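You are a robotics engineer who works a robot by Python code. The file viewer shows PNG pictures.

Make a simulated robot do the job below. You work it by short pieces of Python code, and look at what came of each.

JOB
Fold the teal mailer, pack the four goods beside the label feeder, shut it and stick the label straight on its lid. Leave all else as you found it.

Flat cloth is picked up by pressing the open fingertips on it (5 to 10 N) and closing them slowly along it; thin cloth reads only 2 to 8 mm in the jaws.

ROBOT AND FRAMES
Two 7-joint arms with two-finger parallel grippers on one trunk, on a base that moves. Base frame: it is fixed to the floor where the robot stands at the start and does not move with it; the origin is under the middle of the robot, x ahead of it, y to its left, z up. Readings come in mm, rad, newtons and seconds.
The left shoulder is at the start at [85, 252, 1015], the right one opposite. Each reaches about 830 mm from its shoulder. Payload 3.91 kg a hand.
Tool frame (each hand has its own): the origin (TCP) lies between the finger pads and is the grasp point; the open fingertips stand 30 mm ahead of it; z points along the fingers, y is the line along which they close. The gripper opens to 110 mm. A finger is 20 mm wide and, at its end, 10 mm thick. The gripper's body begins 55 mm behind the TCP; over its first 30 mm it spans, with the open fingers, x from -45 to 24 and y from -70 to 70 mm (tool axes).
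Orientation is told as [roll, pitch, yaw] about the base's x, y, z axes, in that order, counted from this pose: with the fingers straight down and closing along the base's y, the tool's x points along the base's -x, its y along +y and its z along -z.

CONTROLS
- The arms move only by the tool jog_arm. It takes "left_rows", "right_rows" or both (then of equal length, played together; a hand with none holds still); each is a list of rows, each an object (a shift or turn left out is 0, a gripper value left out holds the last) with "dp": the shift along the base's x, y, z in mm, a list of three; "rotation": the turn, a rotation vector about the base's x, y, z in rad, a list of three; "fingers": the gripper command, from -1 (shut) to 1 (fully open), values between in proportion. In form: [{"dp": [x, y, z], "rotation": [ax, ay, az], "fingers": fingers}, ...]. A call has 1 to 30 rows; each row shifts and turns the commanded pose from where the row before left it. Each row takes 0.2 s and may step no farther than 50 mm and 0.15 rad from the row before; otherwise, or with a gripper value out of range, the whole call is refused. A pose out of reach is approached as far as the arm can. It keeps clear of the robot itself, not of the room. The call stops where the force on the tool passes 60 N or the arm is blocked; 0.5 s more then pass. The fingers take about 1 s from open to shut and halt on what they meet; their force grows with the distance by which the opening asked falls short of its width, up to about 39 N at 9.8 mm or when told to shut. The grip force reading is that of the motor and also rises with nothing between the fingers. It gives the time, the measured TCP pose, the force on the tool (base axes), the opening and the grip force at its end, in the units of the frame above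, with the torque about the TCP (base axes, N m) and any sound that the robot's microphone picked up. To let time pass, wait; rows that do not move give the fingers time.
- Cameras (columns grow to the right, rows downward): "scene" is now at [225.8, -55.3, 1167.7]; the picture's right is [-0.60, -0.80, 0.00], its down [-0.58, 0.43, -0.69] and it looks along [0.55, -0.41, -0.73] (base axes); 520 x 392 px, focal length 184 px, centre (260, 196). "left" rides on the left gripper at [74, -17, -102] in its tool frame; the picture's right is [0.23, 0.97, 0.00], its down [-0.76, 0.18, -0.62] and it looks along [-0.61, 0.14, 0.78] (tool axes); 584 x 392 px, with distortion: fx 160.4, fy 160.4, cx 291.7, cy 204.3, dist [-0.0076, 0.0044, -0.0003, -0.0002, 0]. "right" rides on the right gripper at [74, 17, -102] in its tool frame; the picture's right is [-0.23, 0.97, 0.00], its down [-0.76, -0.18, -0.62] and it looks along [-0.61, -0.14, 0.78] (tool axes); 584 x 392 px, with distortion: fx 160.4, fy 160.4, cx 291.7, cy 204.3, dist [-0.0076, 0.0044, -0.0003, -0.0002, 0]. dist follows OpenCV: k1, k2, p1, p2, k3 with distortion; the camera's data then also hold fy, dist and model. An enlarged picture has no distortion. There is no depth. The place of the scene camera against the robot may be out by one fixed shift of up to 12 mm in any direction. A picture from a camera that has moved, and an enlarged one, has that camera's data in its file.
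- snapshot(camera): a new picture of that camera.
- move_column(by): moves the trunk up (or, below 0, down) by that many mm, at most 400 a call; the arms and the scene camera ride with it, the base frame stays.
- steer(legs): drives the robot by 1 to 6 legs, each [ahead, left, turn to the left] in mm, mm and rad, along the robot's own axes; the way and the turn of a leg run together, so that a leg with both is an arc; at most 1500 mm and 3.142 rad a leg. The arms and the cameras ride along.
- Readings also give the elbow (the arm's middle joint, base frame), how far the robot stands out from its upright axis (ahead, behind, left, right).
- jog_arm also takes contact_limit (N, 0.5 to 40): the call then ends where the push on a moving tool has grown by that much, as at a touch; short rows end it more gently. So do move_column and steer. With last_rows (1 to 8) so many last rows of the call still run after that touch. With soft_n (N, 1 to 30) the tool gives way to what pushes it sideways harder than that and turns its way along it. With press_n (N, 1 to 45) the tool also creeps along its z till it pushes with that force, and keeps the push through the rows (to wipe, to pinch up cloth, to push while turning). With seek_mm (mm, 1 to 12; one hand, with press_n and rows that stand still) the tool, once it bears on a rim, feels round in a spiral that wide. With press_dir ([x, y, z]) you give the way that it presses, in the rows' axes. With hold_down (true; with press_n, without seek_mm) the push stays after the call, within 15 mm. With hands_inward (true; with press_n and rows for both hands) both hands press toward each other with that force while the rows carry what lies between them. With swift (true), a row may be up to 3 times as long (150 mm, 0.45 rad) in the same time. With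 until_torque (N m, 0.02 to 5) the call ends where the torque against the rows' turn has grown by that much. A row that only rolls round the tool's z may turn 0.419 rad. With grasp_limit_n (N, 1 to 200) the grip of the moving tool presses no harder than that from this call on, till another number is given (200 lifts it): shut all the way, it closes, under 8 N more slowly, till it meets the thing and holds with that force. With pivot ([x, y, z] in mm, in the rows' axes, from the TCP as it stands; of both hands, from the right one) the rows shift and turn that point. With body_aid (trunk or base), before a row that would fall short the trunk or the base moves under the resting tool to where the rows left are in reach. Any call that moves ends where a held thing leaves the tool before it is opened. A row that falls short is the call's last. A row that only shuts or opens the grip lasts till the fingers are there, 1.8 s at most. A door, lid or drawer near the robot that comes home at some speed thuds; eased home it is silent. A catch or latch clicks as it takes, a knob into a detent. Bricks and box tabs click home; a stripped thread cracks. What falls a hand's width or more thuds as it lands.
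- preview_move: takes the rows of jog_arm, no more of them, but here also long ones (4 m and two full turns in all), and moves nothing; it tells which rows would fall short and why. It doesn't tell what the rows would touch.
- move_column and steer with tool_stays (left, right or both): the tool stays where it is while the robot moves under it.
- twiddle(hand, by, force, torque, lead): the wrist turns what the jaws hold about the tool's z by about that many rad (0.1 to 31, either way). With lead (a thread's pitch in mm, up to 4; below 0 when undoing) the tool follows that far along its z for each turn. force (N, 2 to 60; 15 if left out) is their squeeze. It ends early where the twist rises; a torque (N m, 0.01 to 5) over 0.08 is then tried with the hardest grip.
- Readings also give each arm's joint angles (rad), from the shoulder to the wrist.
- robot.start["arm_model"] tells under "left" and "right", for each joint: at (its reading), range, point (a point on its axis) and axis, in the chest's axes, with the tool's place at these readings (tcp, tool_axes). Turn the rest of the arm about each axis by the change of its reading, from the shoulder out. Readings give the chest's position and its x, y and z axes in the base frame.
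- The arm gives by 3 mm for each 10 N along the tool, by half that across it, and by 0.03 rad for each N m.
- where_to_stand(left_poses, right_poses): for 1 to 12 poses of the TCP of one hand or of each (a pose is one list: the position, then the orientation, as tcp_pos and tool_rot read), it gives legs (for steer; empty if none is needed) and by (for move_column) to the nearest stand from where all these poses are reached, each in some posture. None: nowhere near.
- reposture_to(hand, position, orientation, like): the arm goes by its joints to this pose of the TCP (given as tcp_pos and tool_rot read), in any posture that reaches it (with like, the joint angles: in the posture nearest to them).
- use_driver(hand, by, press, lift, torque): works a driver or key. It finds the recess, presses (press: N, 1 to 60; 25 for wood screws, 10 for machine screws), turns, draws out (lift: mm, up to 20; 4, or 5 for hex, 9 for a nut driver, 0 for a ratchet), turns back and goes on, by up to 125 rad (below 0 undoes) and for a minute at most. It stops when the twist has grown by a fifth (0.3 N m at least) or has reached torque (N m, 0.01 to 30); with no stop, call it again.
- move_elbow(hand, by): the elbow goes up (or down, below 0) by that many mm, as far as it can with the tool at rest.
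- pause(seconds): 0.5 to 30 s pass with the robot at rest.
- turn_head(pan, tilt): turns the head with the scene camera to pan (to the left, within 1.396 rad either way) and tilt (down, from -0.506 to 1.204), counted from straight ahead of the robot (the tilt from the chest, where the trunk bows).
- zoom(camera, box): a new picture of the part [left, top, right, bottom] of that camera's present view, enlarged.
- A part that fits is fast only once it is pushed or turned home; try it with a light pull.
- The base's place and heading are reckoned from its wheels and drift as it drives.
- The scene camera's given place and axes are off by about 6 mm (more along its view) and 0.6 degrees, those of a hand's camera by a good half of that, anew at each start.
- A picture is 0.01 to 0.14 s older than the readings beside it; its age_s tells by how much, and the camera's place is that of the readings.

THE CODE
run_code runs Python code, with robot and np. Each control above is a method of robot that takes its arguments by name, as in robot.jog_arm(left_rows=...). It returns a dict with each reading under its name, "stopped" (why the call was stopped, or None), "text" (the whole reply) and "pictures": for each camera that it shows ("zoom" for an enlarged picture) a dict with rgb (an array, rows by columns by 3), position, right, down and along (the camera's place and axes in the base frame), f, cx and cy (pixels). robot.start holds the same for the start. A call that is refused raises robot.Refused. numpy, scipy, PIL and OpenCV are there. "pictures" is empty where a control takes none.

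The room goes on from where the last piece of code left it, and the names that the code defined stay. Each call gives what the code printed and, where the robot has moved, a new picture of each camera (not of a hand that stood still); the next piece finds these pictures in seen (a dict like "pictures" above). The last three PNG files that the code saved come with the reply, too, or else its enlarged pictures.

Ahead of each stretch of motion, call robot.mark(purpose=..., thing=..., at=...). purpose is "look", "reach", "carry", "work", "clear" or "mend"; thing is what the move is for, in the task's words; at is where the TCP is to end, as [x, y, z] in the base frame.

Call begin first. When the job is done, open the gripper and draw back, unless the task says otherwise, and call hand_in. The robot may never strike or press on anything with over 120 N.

Request:
begin()

```text
The code runs in /workdir/runs/start0.
time_s: 0.0
left_tcp_pos: [429.2, -44.5, 1083.3]
left_tool_rot: [-0.001, 0.0, 0.003]
left_force: [-0.2, -0.2, -0.2]
left_ft_torque: [0.01, 0.01, -0.02]
left_width: 110.1
left_grip_force: 0.0
left_joint angles: [2.51, 0.014, -1.159, 1.428, 1.869, -2.011, 1.553]
left_elbow: [396.5, 227.6, 1133.1]
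right_tcp_pos: [312.5, -468.4, 1058.9]
right_tool_rot: [0.0, -0.002, 0.0]
right_force: [-0.1, -0.6, 0.5]
right_ft_torque: [-0.02, 0.02, -0.02]
right_width: 110.1
right_grip_force: 0.0
right_joint angles: [1.136, 2.215, -0.194, 2.028, 2.248, -1.665, 0.255]
right_elbow: [11.9, -522.5, 1195.5]
trunk travel left (down, up): [-275.0, 239.0]
robot x, y, heading: [-1.7, 0.4, 0.003]
stands out: [486.0, 319.0, 317.0, 597.0]
chest position: [68.6, -0.9, 1026.7]
chest axes: [[0.82, 0.0, -0.5723], [0.0, 1.0, 0.0], [0.5723, 0.0, 0.82]]
head pan, tilt: [-0.642, 0.813]
at 0 s; pictures: scene, right, left
```

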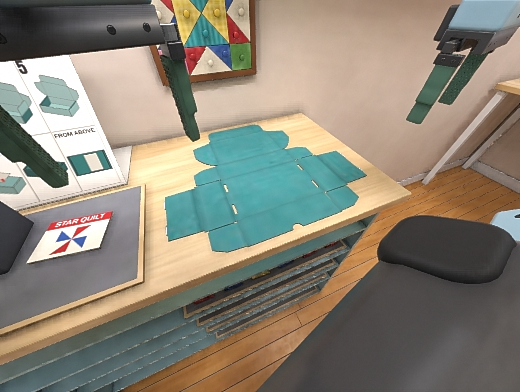

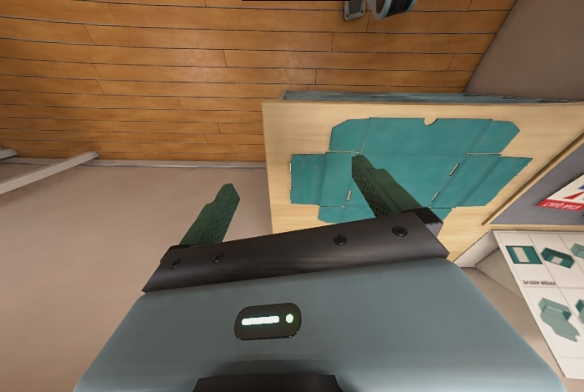

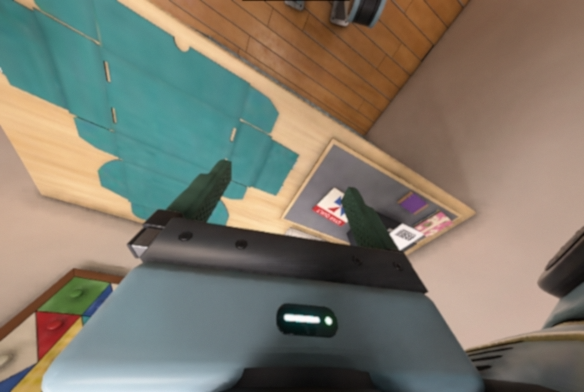

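```python
import numpy as np, json
from PIL import Image
s=robot.start
for k,v in s.items():
    if k not in('pictures','text'): print(k, v)
for c,p in s['pictures'].items():
    print(c,{k:(v if k!='rgb' else v.shape) for k,v in p.items()})
z=robot.zoom(camera='scene',box=[150,110,380,270])
Image.fromarray(z['pictures']['zoom']['rgb']).save('a.png')
print({k:v for k,v in z['pictures']['zoom'].items() if k!='rgb'}, z['pictures']['zoom']['rgb'].shape)
z2=robot.zoom(camera='scene',box=[0,50,150,210])
Image.fromarray(z2['pictures']['zoom']['rgb']).save('b.png')
z3=robot.zoom(camera='left',box=[270,120,490,280])
Image.fromarray(z3['pictures']['zoom']['rgb']).save('c.png')
```

```text
stopped None
time_s 0.0
left_tcp_pos [429.2, -44.5, 1083.3]
left_tool_rot [-0.001, 0.0, 0.003]
left_force [-0.2, -0.2, -0.2]
left_ft_torque [0.01, 0.01, -0.02]
left_width 110.1
left_grip_force 0.0
left_joint angles [2.51, 0.014, -1.159, 1.428, 1.869, -2.011, 1.553]
left_elbow [396.5, 227.6, 1133.1]
right_tcp_pos [312.5, -468.4, 1058.9]
right_tool_rot [0.0, -0.002, 0.0]
right_force [-0.1, -0.6, 0.5]
right_ft_torque [-0.02, 0.02, -0.02]
right_width 110.1
right_grip_force 0.0
right_joint angles [1.136, 2.215, -0.194, 2.028, 2.248, -1.665, 0.255]
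right_elbow [11.9, -522.5, 1195.5]
trunk travel left (down, up) [-275.0, 239.0]
robot x, y, heading [-1.7, 0.4, 0.003]
stands out [486.0, 319.0, 317.0, 597.0]
chest position [68.6, -0.9, 1026.7]
chest axes [[0.82, 0.0, -0.5723], [0.0, 1.0, 0.0], [0.5723, 0.0, 0.82]]
head pan, tilt [-0.642, 0.813]
arm_model {'left': {'at': [2.51013, 0.01344, -1.15838, 1.42803, 1.86942, -2.0101, 1.55317], 'range': [[-1.15192, 2.96706], [-0.40143, 2.56563], [-2.56563, 2.56563], [0.03491, 2.51327], [-2.86234, 2.86234], [-2.00713, 2.00713], [-3.00197, 3.00197]], 'point': [[20.0, 182.0, 0.0], [20.0, 252.0, 0.0], [78.9, 253.3, 80.6], [206.9, 229.0, 276.0], [203.3, 144.3, 334.2], [155.5, -44.7, 409.1], [186.9, -44.7, 364.0]], 'axis': [[0.0, -1.0, 0.0], [-0.8072, 0.0, 0.5903], [-0.5902, -0.0134, -0.8071], [0.7427, -0.4008, -0.5365], [0.2291, 0.9049, -0.3588], [-0.8199, -0.0193, -0.5722], [-0.5723, 0.0001, 0.82]], 'slides': [False, False, False, False, False, False, False], 'tcp': [264.2, -44.7, 253.3], 'tool_axes': [[-0.82, -0.0016, -0.5723], [-0.0013, 1.0, -0.001], [0.5723, -0.0001, -0.82]]}, 'right': {'at': [1.13621, 2.215, -0.19303, 2.02755, 2.24868, -1.66435, 0.25482], 'range': [[-1.15192, 2.96706], [-0.40143, 2.56563], [-2.56563, 2.56563], [0.03491, 2.51327], [-2.86234, 2.86234], [-2.00713, 2.00713], [-3.00197, 3.00197]], 'point': [[20.0, -182.0, 0.0], [20.0, -252.0, 0.0], [-34.4, -331.8, 25.2], [-144.7, -521.6, 108.9], [-79.7, -520.1, 188.5], [74.1, -468.0, 320.0], [105.6, -468.1, 275.0]], 'axis': [[0.0, -1.0, 0.0], [-0.4211, 0.0, -0.907], [-0.5447, -0.7996, 0.2529], [-0.631, 0.5894, 0.5045], [0.736, 0.2493, 0.6294], [0.2048, -0.9682, 0.144], [0.5736, -0.0005, -0.8191]], 'slides': [False, False, False, False, False, False, False], 'tcp': [183.0, -468.1, 164.4], 'tool_axes': [[-0.8191, 0.0018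, -0.5736], [0.0017, 1.0, 0.0006], [0.5736, -0.0005, -0.8191]]}}
scene {'position': array([ 225.8,  -55.3, 1167.7]), 'right': array([-0.5987, -0.8009,  0.    ]), 'down': array([-0.5817,  0.4349, -0.6874]), 'along': array([ 0.5505, -0.4116, -0.7263]), 'f': 183.9, 'cx': 260.0, 'cy': 196.0, 'age_s': 0.035, 'rgb': (392, 520, 3)}
right {'position': array([ 239. , -450.5, 1159.7]), 'right': array([ 2.276e-01,  9.737e-01, -3.000e-04]), 'down': array([ 0.7609, -0.1776,  0.6241]), 'along': array([ 0.6076, -0.1423, -0.7813]), 'f': 160.4, 'cx': 291.7, 'cy': 204.3, 'fy': 160.4, 'dist': array([-0.0076,  0.0044, -0.0003, -0.0002,  0.    ]), 'model': 'radial', 'age_s': 0.029, 'rgb': (392, 584, 3)}
left {'position': array([ 356.2,  -62.1, 1185. ]), 'right': array([-0.2289,  0.9735, -0.0013]), 'down': array([0.7603, 0.1796, 0.6242]), 'along': array([ 0.6079,  0.1418, -0.7813]), 'f': 160.4, 'cx': 291.7, 'cy': 204.3, 'fy': 160.4, 'dist': array([-0.0076,  0.0044, -0.0003, -0.0002,  0.    ]), 'model': 'radial', 'age_s': 0.051, 'rgb': (392, 584, 3)}
{'position': array([ 225.8,  -55.3, 1167.7]), 'right': array([-0.5987, -0.8009,  0.    ]), 'down': array([-0.5817,  0.4349, -0.6874]), 'along': array([ 0.5505, -0.4116, -0.7263]), 'f': 415.8, 'cx': 248.7, 'cy': 209.6, 'age_s': 0.035} (392, 520, 3)
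at 0 s; pictures: a.png, b.png, c.png
```

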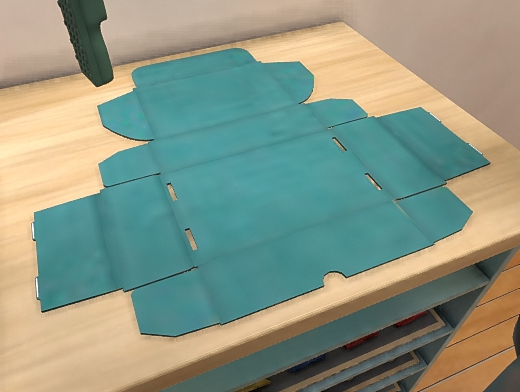

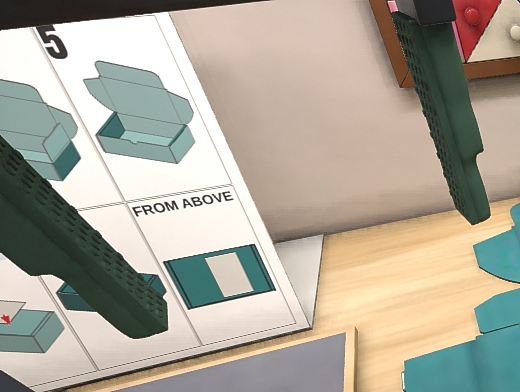

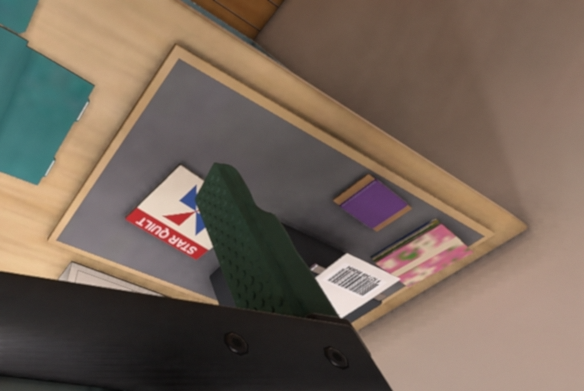

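```python
def save(p,name,scale=1):
    im=Image.fromarray(p['rgb'])
    if scale!=1: im=im.resize((int(im.width*scale),int(im.height*scale)),Image.LANCZOS)
    im.save(name)
P0=robot.start['pictures']
Z0=z['pictures']['zoom']
robot.mark(purpose='look',thing='instruction card and goods',at=[429,-44,1083])
r=robot.turn_head(pan=0.55,tilt=0.6)
print(r['text'])
```

```text
time_s: 1.8
left_tcp_pos: [429.2, -44.5, 1083.3]
left_tool_rot: [-0.001, 0.0, 0.003]
left_force: [-0.4, -0.7, -0.2]
left_ft_torque: [0.01, -0.02, 0.0]
left_width: 110.1
left_grip_force: 0.0
left_joint angles: [2.51, 0.014, -1.159, 1.428, 1.869, -2.011, 1.553]
left_elbow: [396.5, 227.6, 1133.1]
right_tcp_pos: [312.4, -468.4, 1058.9]
right_tool_rot: [0.0, -0.002, 0.0]
right_force: [-0.2, -0.3, 0.2]
right_ft_torque: [0.0, -0.02, 0.02]
right_width: 110.1
right_grip_force: 0.1
right_joint angles: [1.136, 2.215, -0.194, 2.028, 2.248, -1.665, 0.255]
right_elbow: [11.9, -522.5, 1195.5]
trunk travel left (down, up): [-275.0, 239.0]
robot x, y, heading: [-1.7, 0.4, 0.003]
stands out: [486.0, 319.0, 317.0, 597.0]
chest position: [68.6, -0.9, 1026.7]
chest axes: [[0.82, 0.0, -0.5723], [0.0, 1.0, 0.0], [0.5723, 0.0, 0.82]]
head pan, tilt: [0.548, 0.6]
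at 2 s; pictures: scene
```

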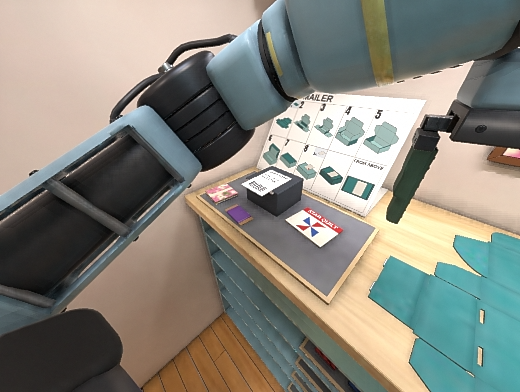

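```python
P1=seen['scene']
print({k:v for k,v in P1.items() if k!='rgb'})
Z={}
def zoom(cam,box,name,scale=2):
    z=robot.zoom(camera=cam,box=box)['pictures']['zoom']
    Z[name]=z
    save(z,name+'.png',scale)
    return z
zoom('scene',[250,85,350,160],'a1')
zoom('scene',[245,135,375,215],'a2')
zoom('scene',[190,155,350,260],'a3')
```

```text
{'position': array([ 239.9,   53.8, 1188.5]), 'right': array([ 0.5217, -0.8531,  0.    ]), 'down': array([-0.4822, -0.2949, -0.8249]), 'along': array([ 0.7038,  0.4304, -0.5652]), 'f': 183.9, 'cx': 260.0, 'cy': 196.0, 'age_s': 0.027}
at 2 s; pictures: a1.png, a2.png, a3.png
```

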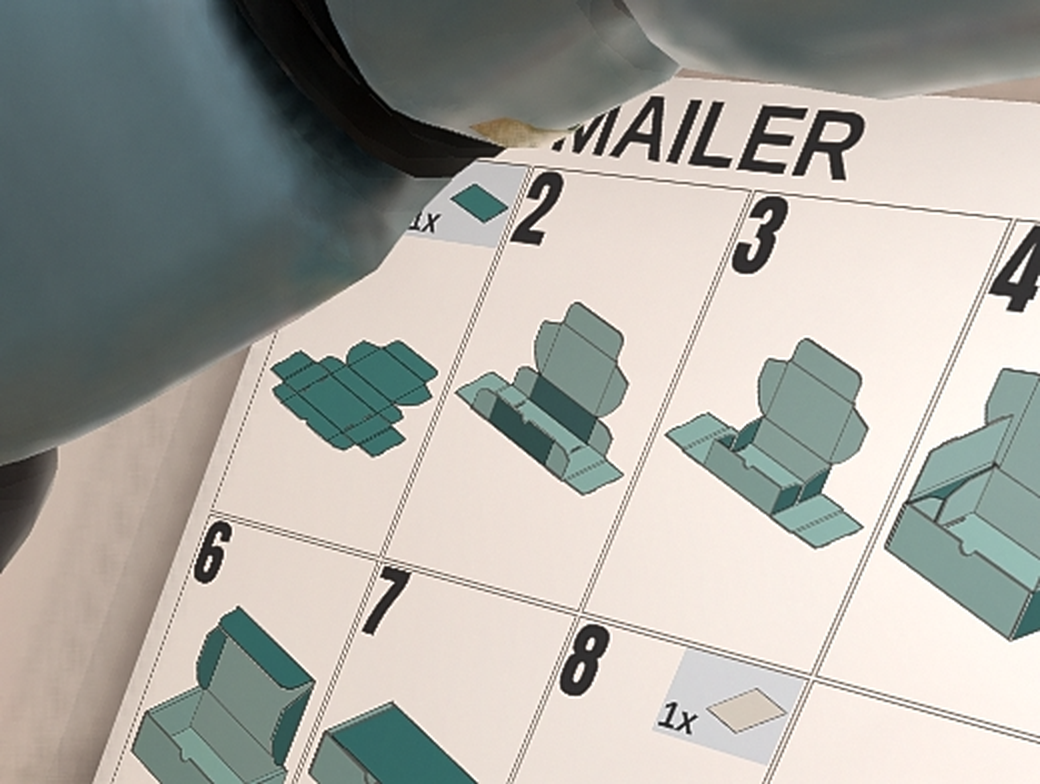

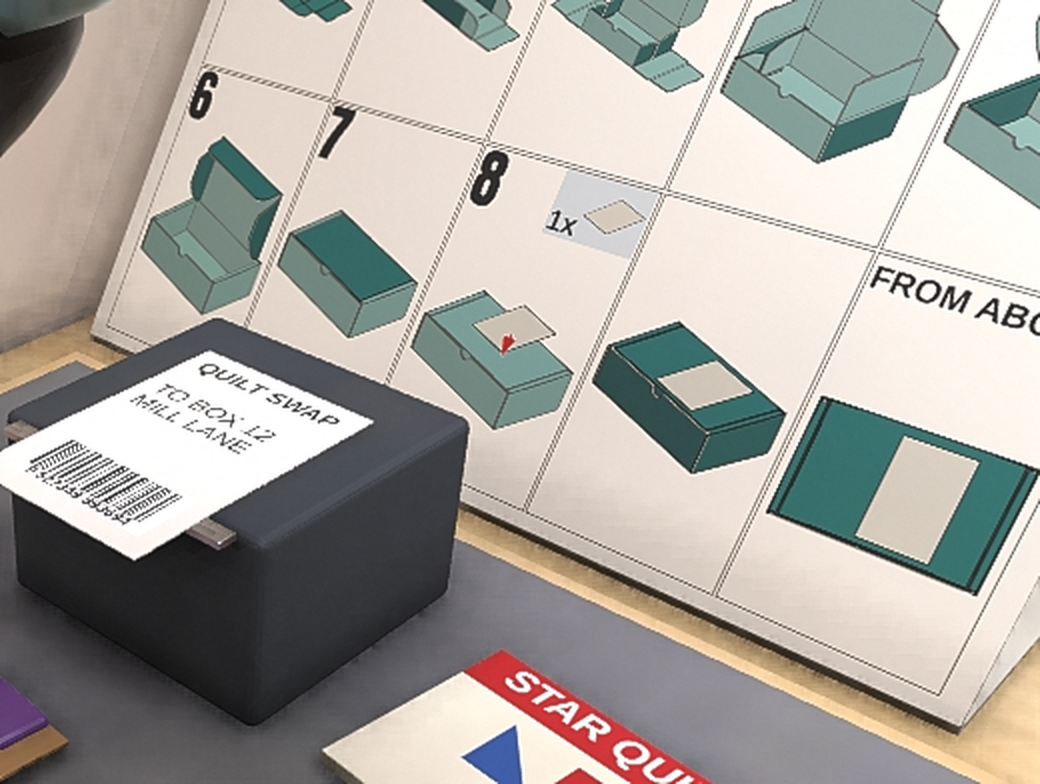

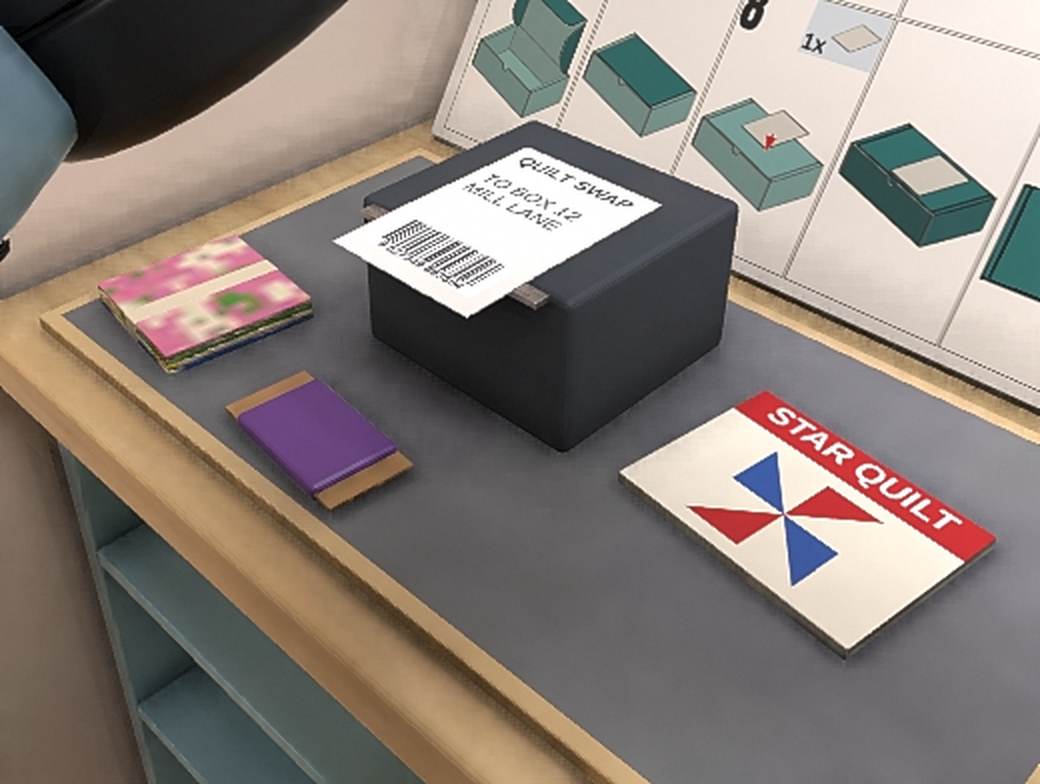

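```python
zoom('scene',[325,100,415,168],'b1')
zoom('scene',[255,135,335,195],'b2')
zoom('scene',[312,150,392,210],'b3')
```

```text
at 2 s; pictures: b1.png, b2.png, b3.png
```

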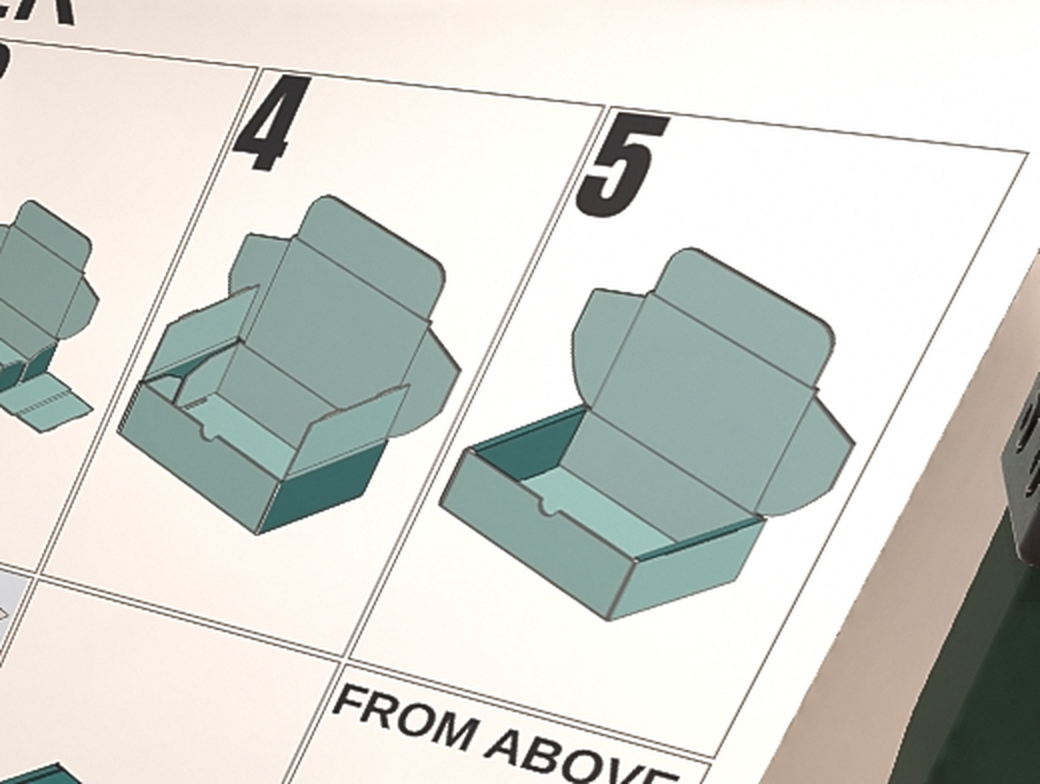

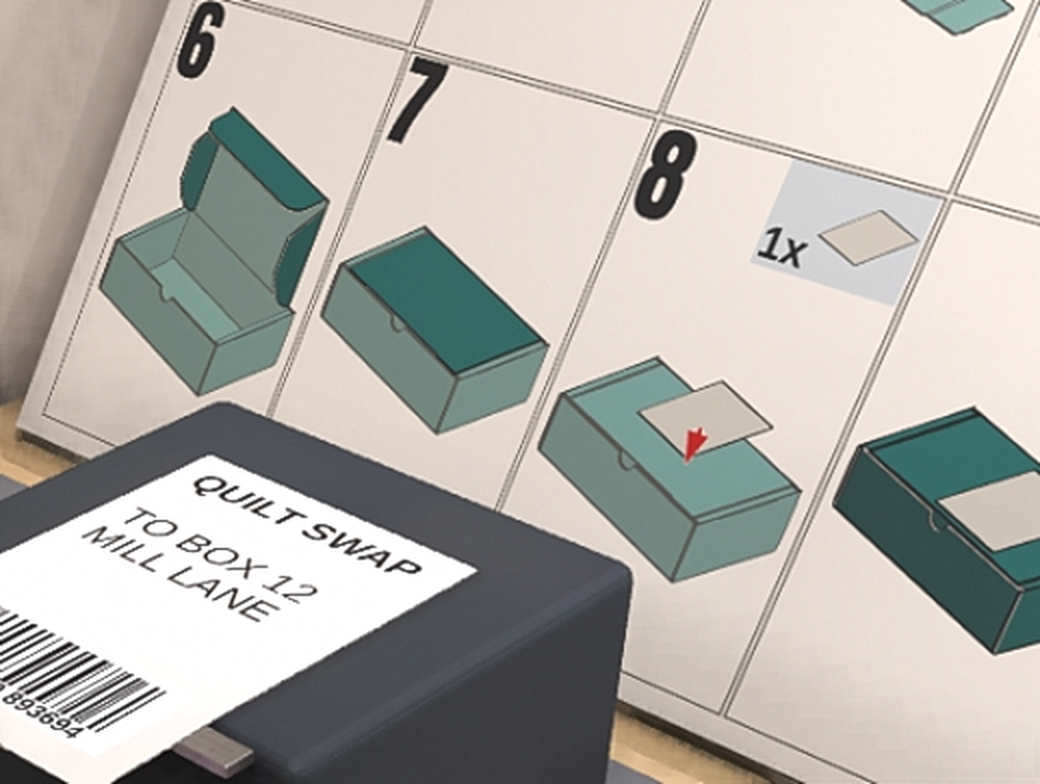

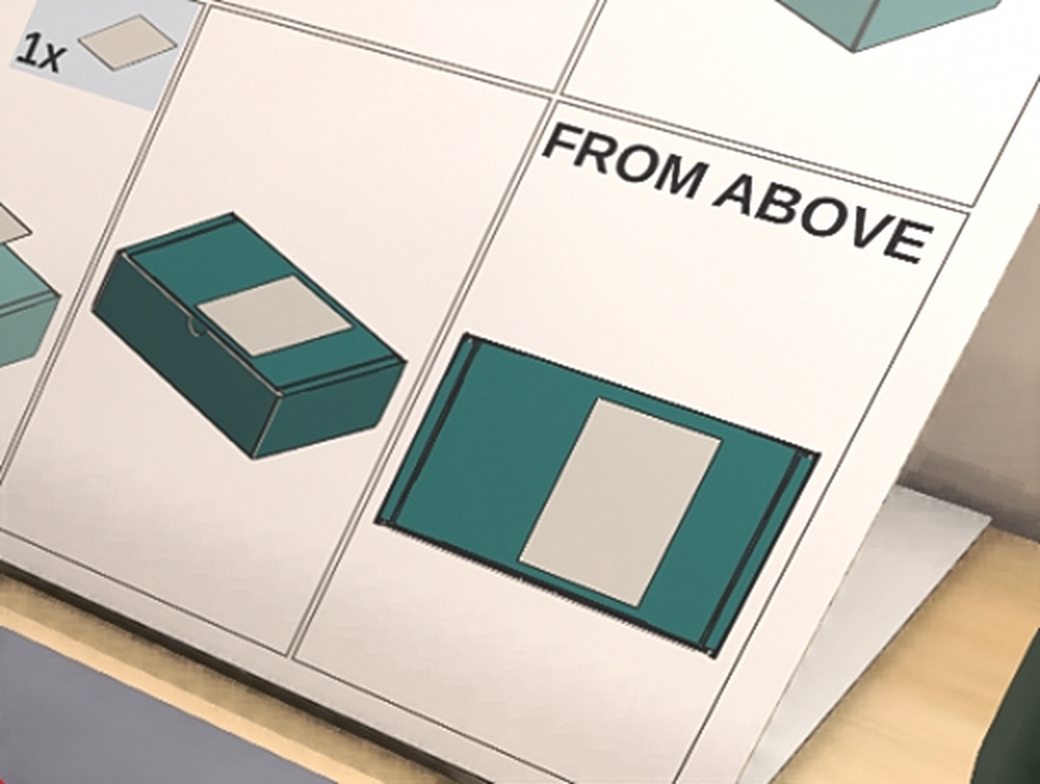

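```python
import cv2
def ray(p,u,v):
    x=(u-p['cx'])/p['f']; y=(v-p['cy'])/p.get('fy',p['f'])
    if 'dist' in p and p['dist'] is not None:
        K=np.array([[p['f'],0,p['cx']],[0,p.get('fy',p['f']),p['cy']],[0,0,1]])
        x,y=cv2.undistortPoints(np.array([[[u,v]]],float),K,np.array(p['dist'],float))[0,0]
    d=np.array(p['along'])+x*np.array(p['right'])+y*np.array(p['down'])
    return np.array(p['position'],float),d/np.linalg.norm(d)
def onz(p,u,v,z):
    o,d=ray(p,u,v); return o+d*(z-o[2])/d[2]
def onplane(p,u,v,p0,n):
    o,d=ray(p,u,v); n=np.array(n,float); return o+d*((np.array(p0)-o)@n)/(d@n)
def proj(p,X):
    X=np.asarray(X,float); d=X-np.array(p['position'])
    zc=d@np.array(p['along']); x=d@np.array(p['right'])/zc; y=d@np.array(p['down'])/zc
    if 'dist' in p and p['dist'] is not None:
        k1,k2,p1,p2,k3=p['dist']; r2=x*x+y*y; k=1+k1*r2+k2*r2*r2+k3*r2**3
        x,y=x*k+2*p1*x*y+p2*(r2+2*x*x), y*k+p1*(r2+2*y*y)+2*p2*x*y
    return np.stack([p['cx']+p['f']*x,p['cy']+p.get('fy',p['f'])*y],-1)
def tri(*obs):
    A=np.zeros((3,3));b=np.zeros(3);R=[]
    for p,u,v in obs:
        o,d=ray(p,u,v);M=np.eye(3)-np.outer(d,d);A+=M;b+=M@o;R.append((o,M))
    X=np.linalg.solve(A,b)
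    return X.round(1),[round(float(np.linalg.norm(M@(X-o))),1) for o,M in R]
zoom('right',[280,100,410,235],'r1')
zoom('right',[400,100,550,215],'r2')
zoom('left',[130,20,310,220],'l1')
for k in ['r1','r2','l1']: print(Z[k]['rgb'].shape,Z[k]['f'])
```

```text
(391, 584, 3) 463.6
(391, 584, 3) 544.2
(391, 584, 3) 313.4
at 2 s; pictures: r1.png, r2.png, l1.png
```

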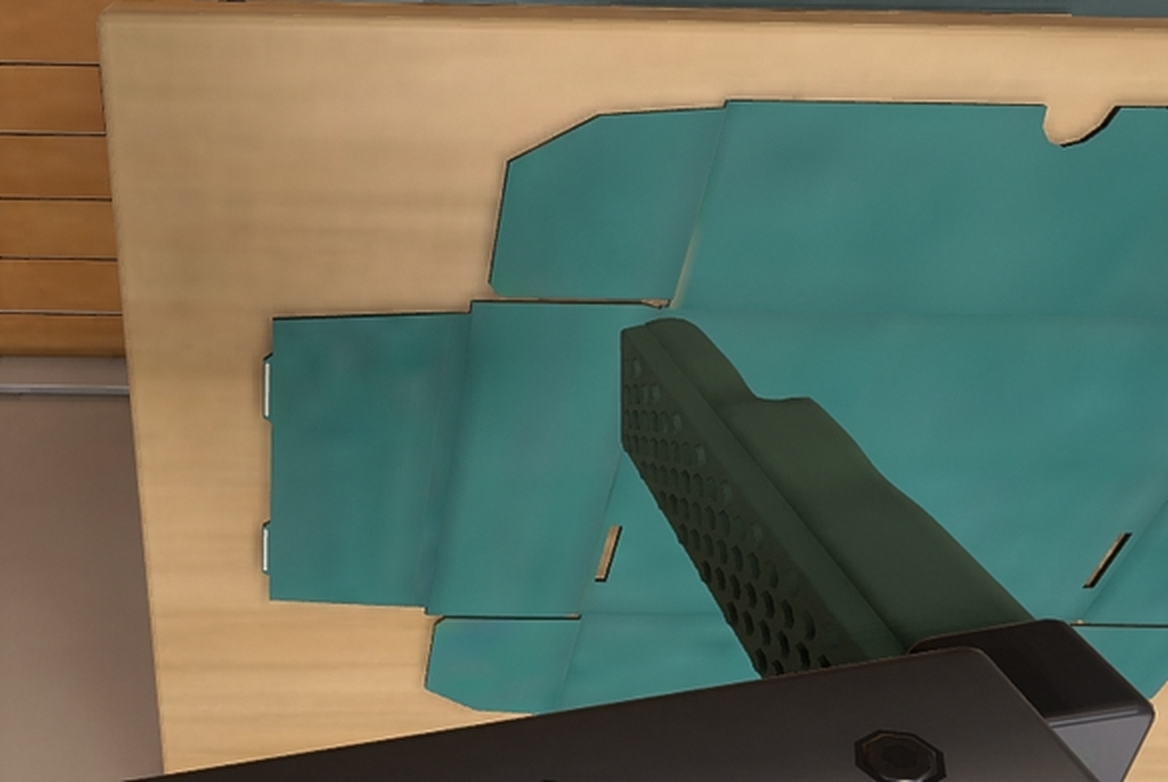

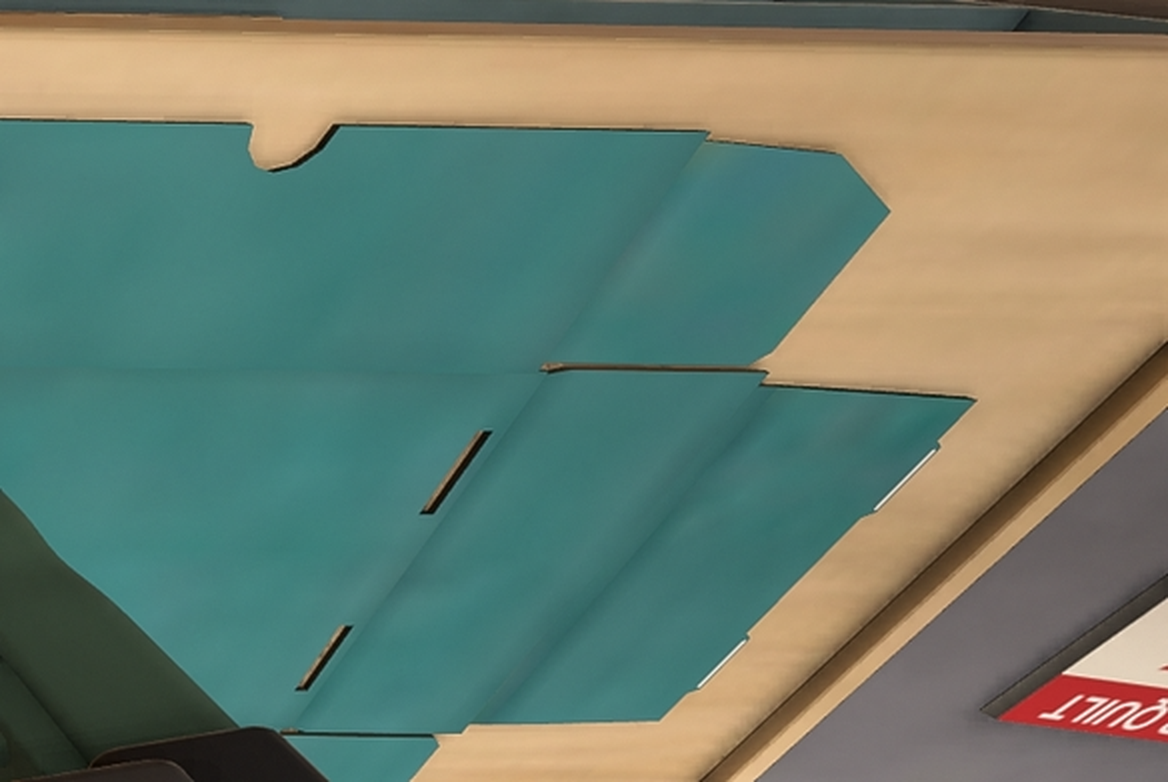

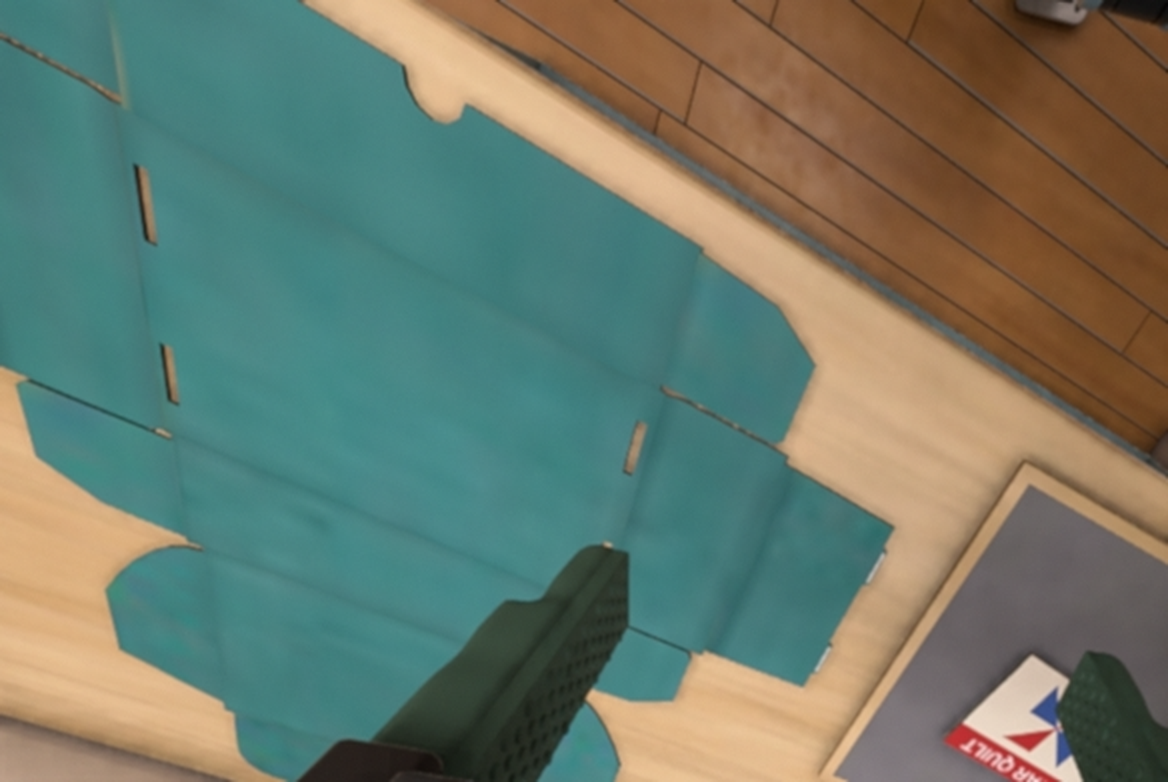

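```python
def h(n,u,v,s=2): return (Z[n],(u+0.5)/s-0.5,(v+0.5)/s-0.5)
print('Linner front',tri((Z0,42,311),h('r2',976,400),h('l1',894,526)))
print('Linner back',tri((Z0,35,212),h('r2',661,720),h('l1',804,686)))
print('FW left',tri((Z0,221,324),h('r2',710,131),h('l1',703,249)))
print('notch L',tri((Z0,323,287),h('r2',338,125),h('l1',467,104)))
print('notch R',tri((Z0,347,278),h('r2',251,123),h('l1',404,64)))
print('slot LF',tri((Z0,192,239),h('r2',456,472),h('l1',635,447)))
print('slot LB',tri((Z0,171,191),h('r2',324,658)))
print('slot RB',tri((Z0,339,145),h('r1',608,554),h('l1',170,374)))
print('slot RF',tri((Z0,374,181),h('l1',146,204)))
print('Rinner front',tri((Z0,490,163),h('r1',273,318)))
print('Rinner back',tri((Z0,421,107),h('r1',271,599)))
print('FW right',tri((Z0,434,243),h('r1',726,100)))
print('hands only')
print(tri(h('r2',976,400),h('l1',894,526)),tri(h('r2',710,131),h('l1',703,249)),tri(h('r2',338,125),h('l1',467,104)),tri(h('r2',456,472),h('l1',635,447)),tri(h('r1',608,554),h('l1',170,374)))
```

```text
Linner front (array([472.8, -20.2, 857.3]), [3.1, 3.1, 4.4])
Linner back (array([586.3, -50.6, 860.1]), [3.6, 2.7, 4.1])
FW left (array([ 375.5, -131.2,  854.7]), [6.2, 3.3, 7.0])
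notch L (array([ 351.7, -222.4,  854.3]), [7.0, 2.3, 7.4])
notch R (array([ 345.6, -244.3,  855.2]), [8.1, 2.0, 8.3])
slot LF (array([ 463.6, -158.2,  857.5]), [5.9, 2.8, 6.2])
slot LB (array([ 525.3, -178.3,  862.6]), [1.7, 1.7])
slot RB (array([ 480.5, -370.9,  858.5]), [7.9, 2.1, 7.5])
slot RF (array([ 418.4, -366.1,  847.2]), [8.5, 8.5])
Rinner front (array([ 348.4, -476.8,  872. ]), [0.4, 0.4])
Rinner back (array([ 459.7, -503.5,  873.7]), [1.2, 1.2])
FW right (array([ 317.9, -338.5,  866.2]), [0.6, 0.6])
hands only
(array([474.4, -17.4, 855.8]), [3.3, 3.3]) (array([ 377.8, -126.5,  851.3]), [3.7, 3.7]) (array([ 354.5, -218.1,  849.9]), [2.9, 2.9]) (array([ 466.5, -153.7,  853.4]), [2.6, 2.6]) (array([ 485.3, -368.5,  851.4]), [1.3, 1.3])
at 2 s; pictures: none, as the robot has not moved
```

```python
from PIL import ImageDraw
def rect(p,org,ang,z,ur,vr,s=2.0,grid=50,name=None):
    # picture: u (box's 'right' = -y turned) to the right, v (box's 'ahead') up
    ev=np.array([np.cos(ang),np.sin(ang),0]); eu=np.array([np.sin(ang),-np.cos(ang),0])
    W=int((ur[1]-ur[0])*s);H=int((vr[1]-vr[0])*s)
    U,V=np.meshgrid(ur[0]+np.arange(W)/s,vr[1]-np.arange(H)/s)
    X=np.array([org[0],org[1],z])+U[...,None]*eu+V[...,None]*ev
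    q=proj(p,X).astype(np.float32)
    im=cv2.remap(p['rgb'],q[...,0],q[...,1],cv2.INTER_CUBIC)
    im=Image.fromarray(im); d=ImageDraw.Draw(im)
    if grid:
        for u in range(int(np.ceil(ur[0]/grid))*grid,int(ur[1])+1,grid):
            d.text(((u-ur[0])*s+2,2),str(u),fill=(255,0,0))
            for v in range(int(np.ceil(vr[0]/grid))*grid,int(vr[1])+1,grid):
                x=(u-ur[0])*s;y=(vr[1]-v)*s
                d.line([x-4,y,x+4,y],fill=(255,0,0));d.line([x,y-4,x,y+4],fill=(255,0,0))
        for v in range(int(np.ceil(vr[0]/grid))*grid,int(vr[1])+1,grid):
            d.text((2,(vr[1]-v)*s),str(v),fill=(255,0,0))
    if name: im.save(name)
    return im
rect(Z0,(470,-268),-0.26,862,(-300,300),(-200,380),s=2,name='a.png')
rect(P0['right'],(470,-268),-0.26,855,(-300,300),(-200,380),s=2,name='b.png')
rect(P0['left'],(470,-268),-0.26,855,(-300,300),(-200,380),s=2,name='c.png')
```

```text
at 2 s; pictures: a.png, b.png, c.png
```

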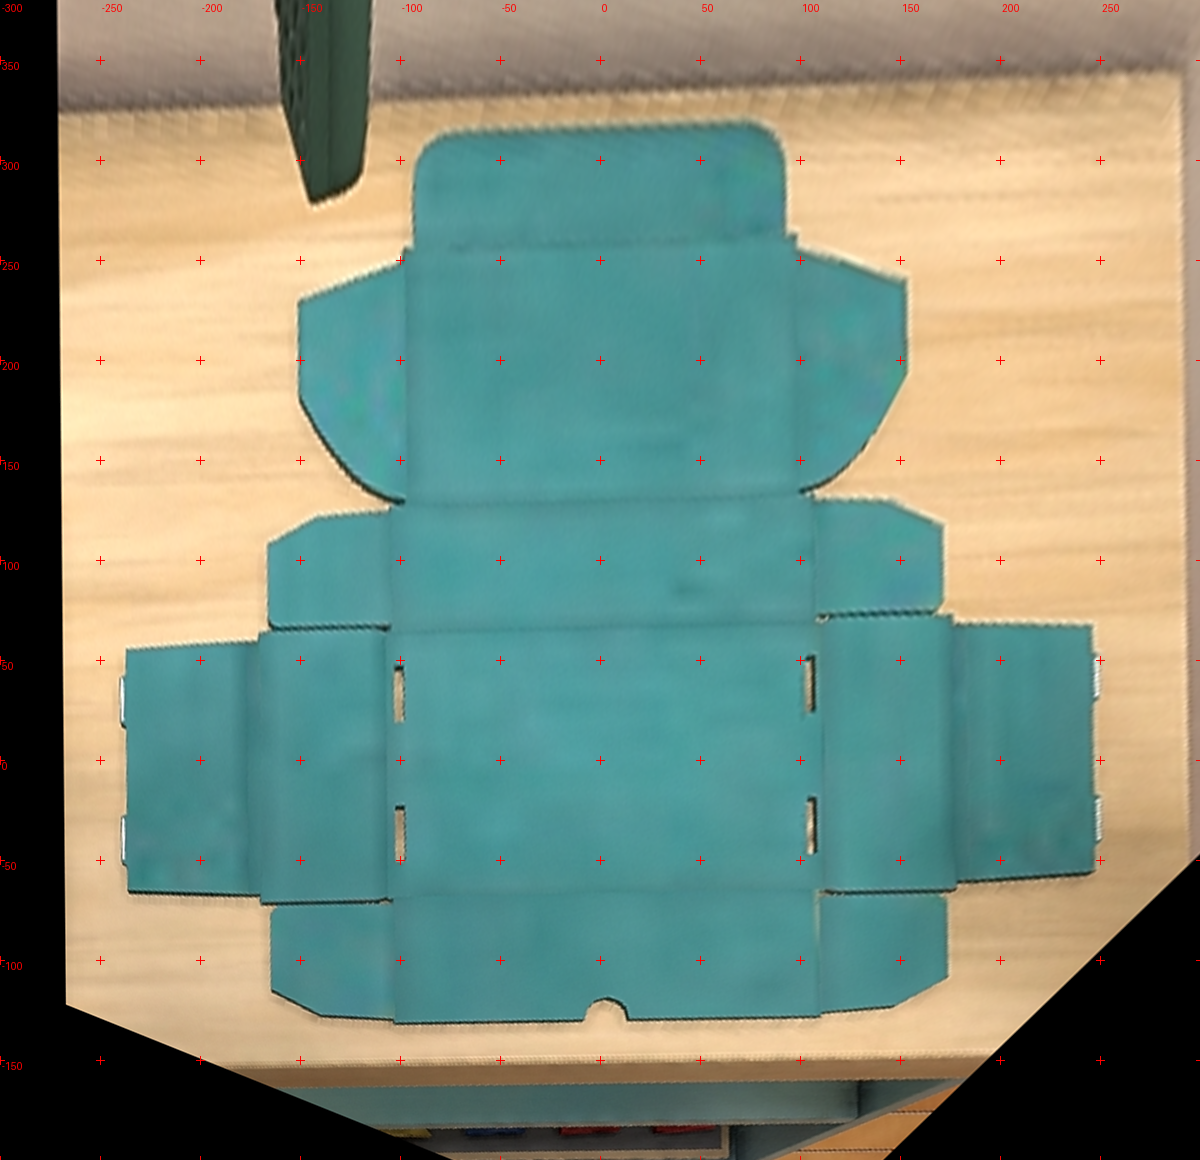

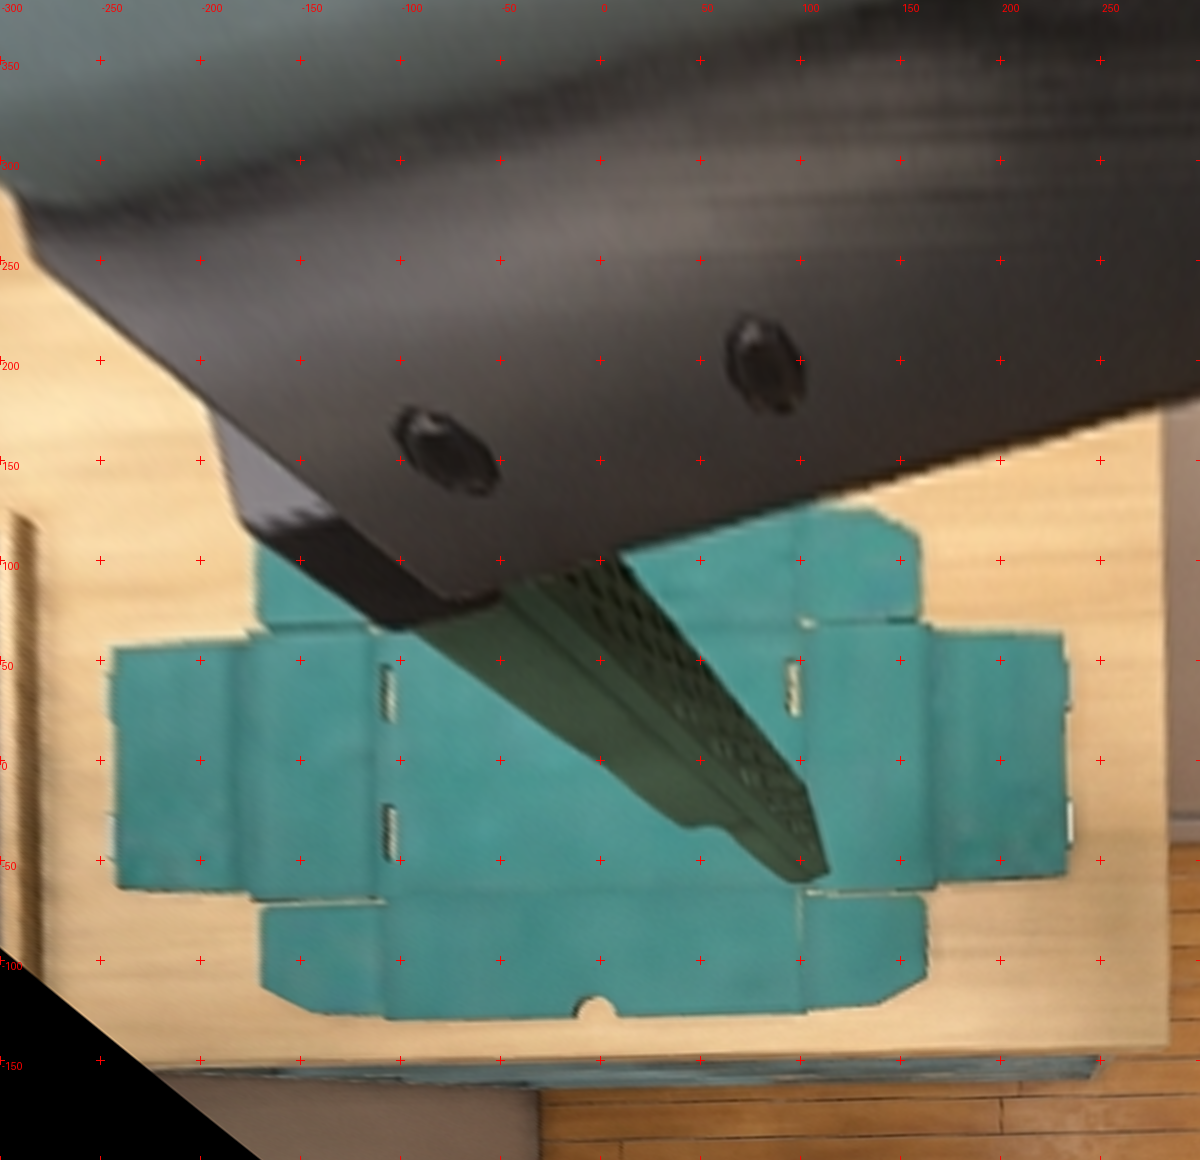

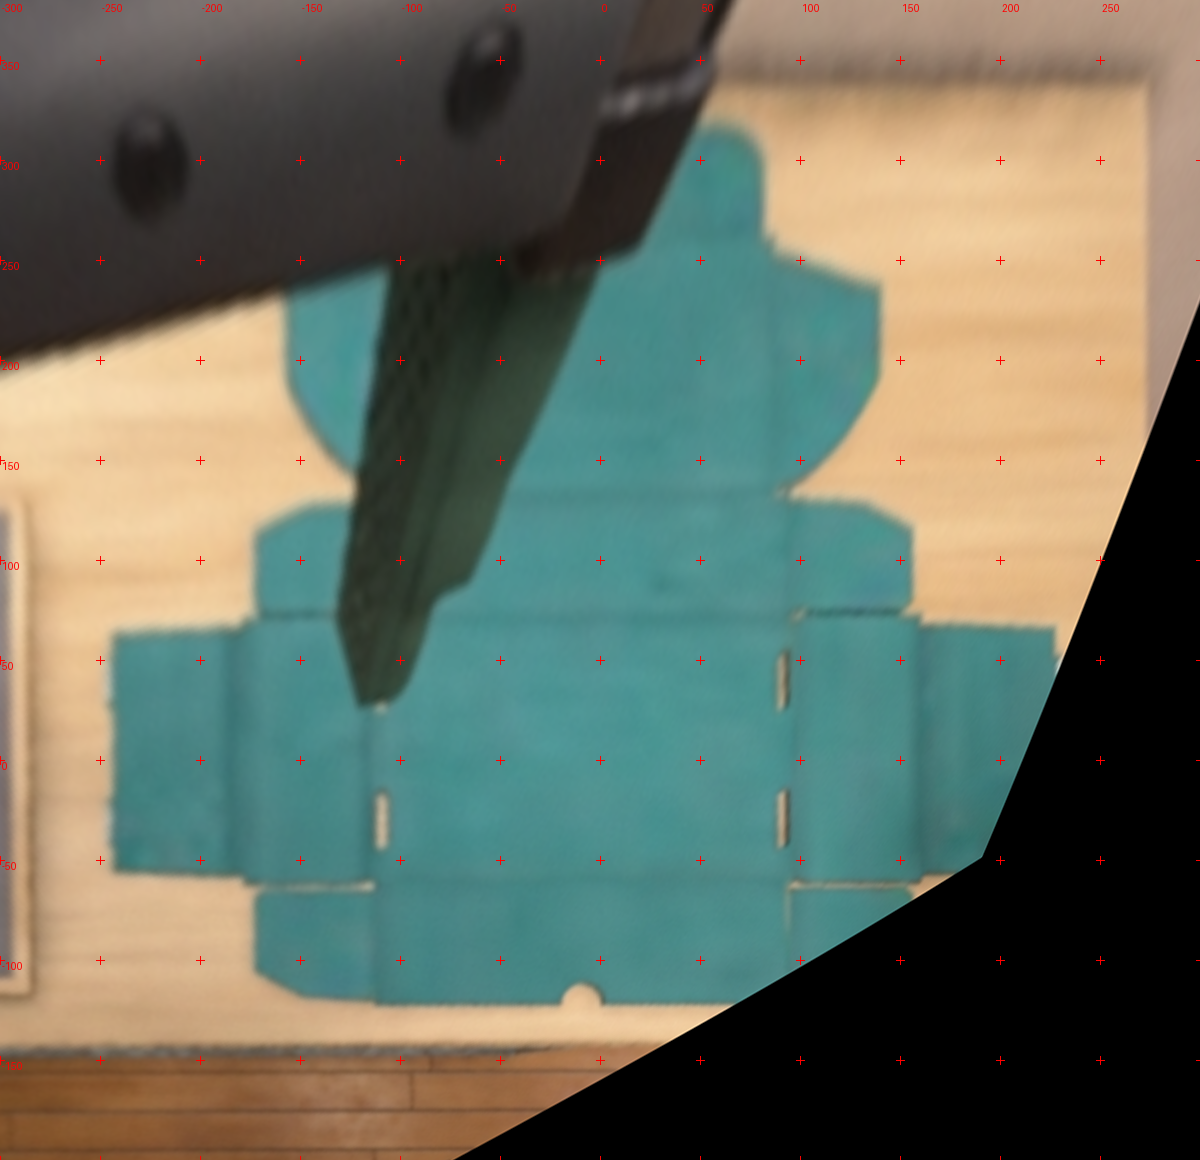

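```python
rect(Z['a3'],(470,-268),-0.25,865,(-950,-250),(-200,300),s=1.6,name='a.png')
zoom('scene',[375,100,495,235],'g1')
zoom('right',[150,150,270,270],'g2')
print(onz(P0['right'],395,12,80), onz(P0['left'],368,15,80))
```

```text
[128.46961079  41.74265534  80.        ] [ 66.40442973 224.17062415  80.        ]
at 2 s; pictures: a.png, g1.png, g2.png
```

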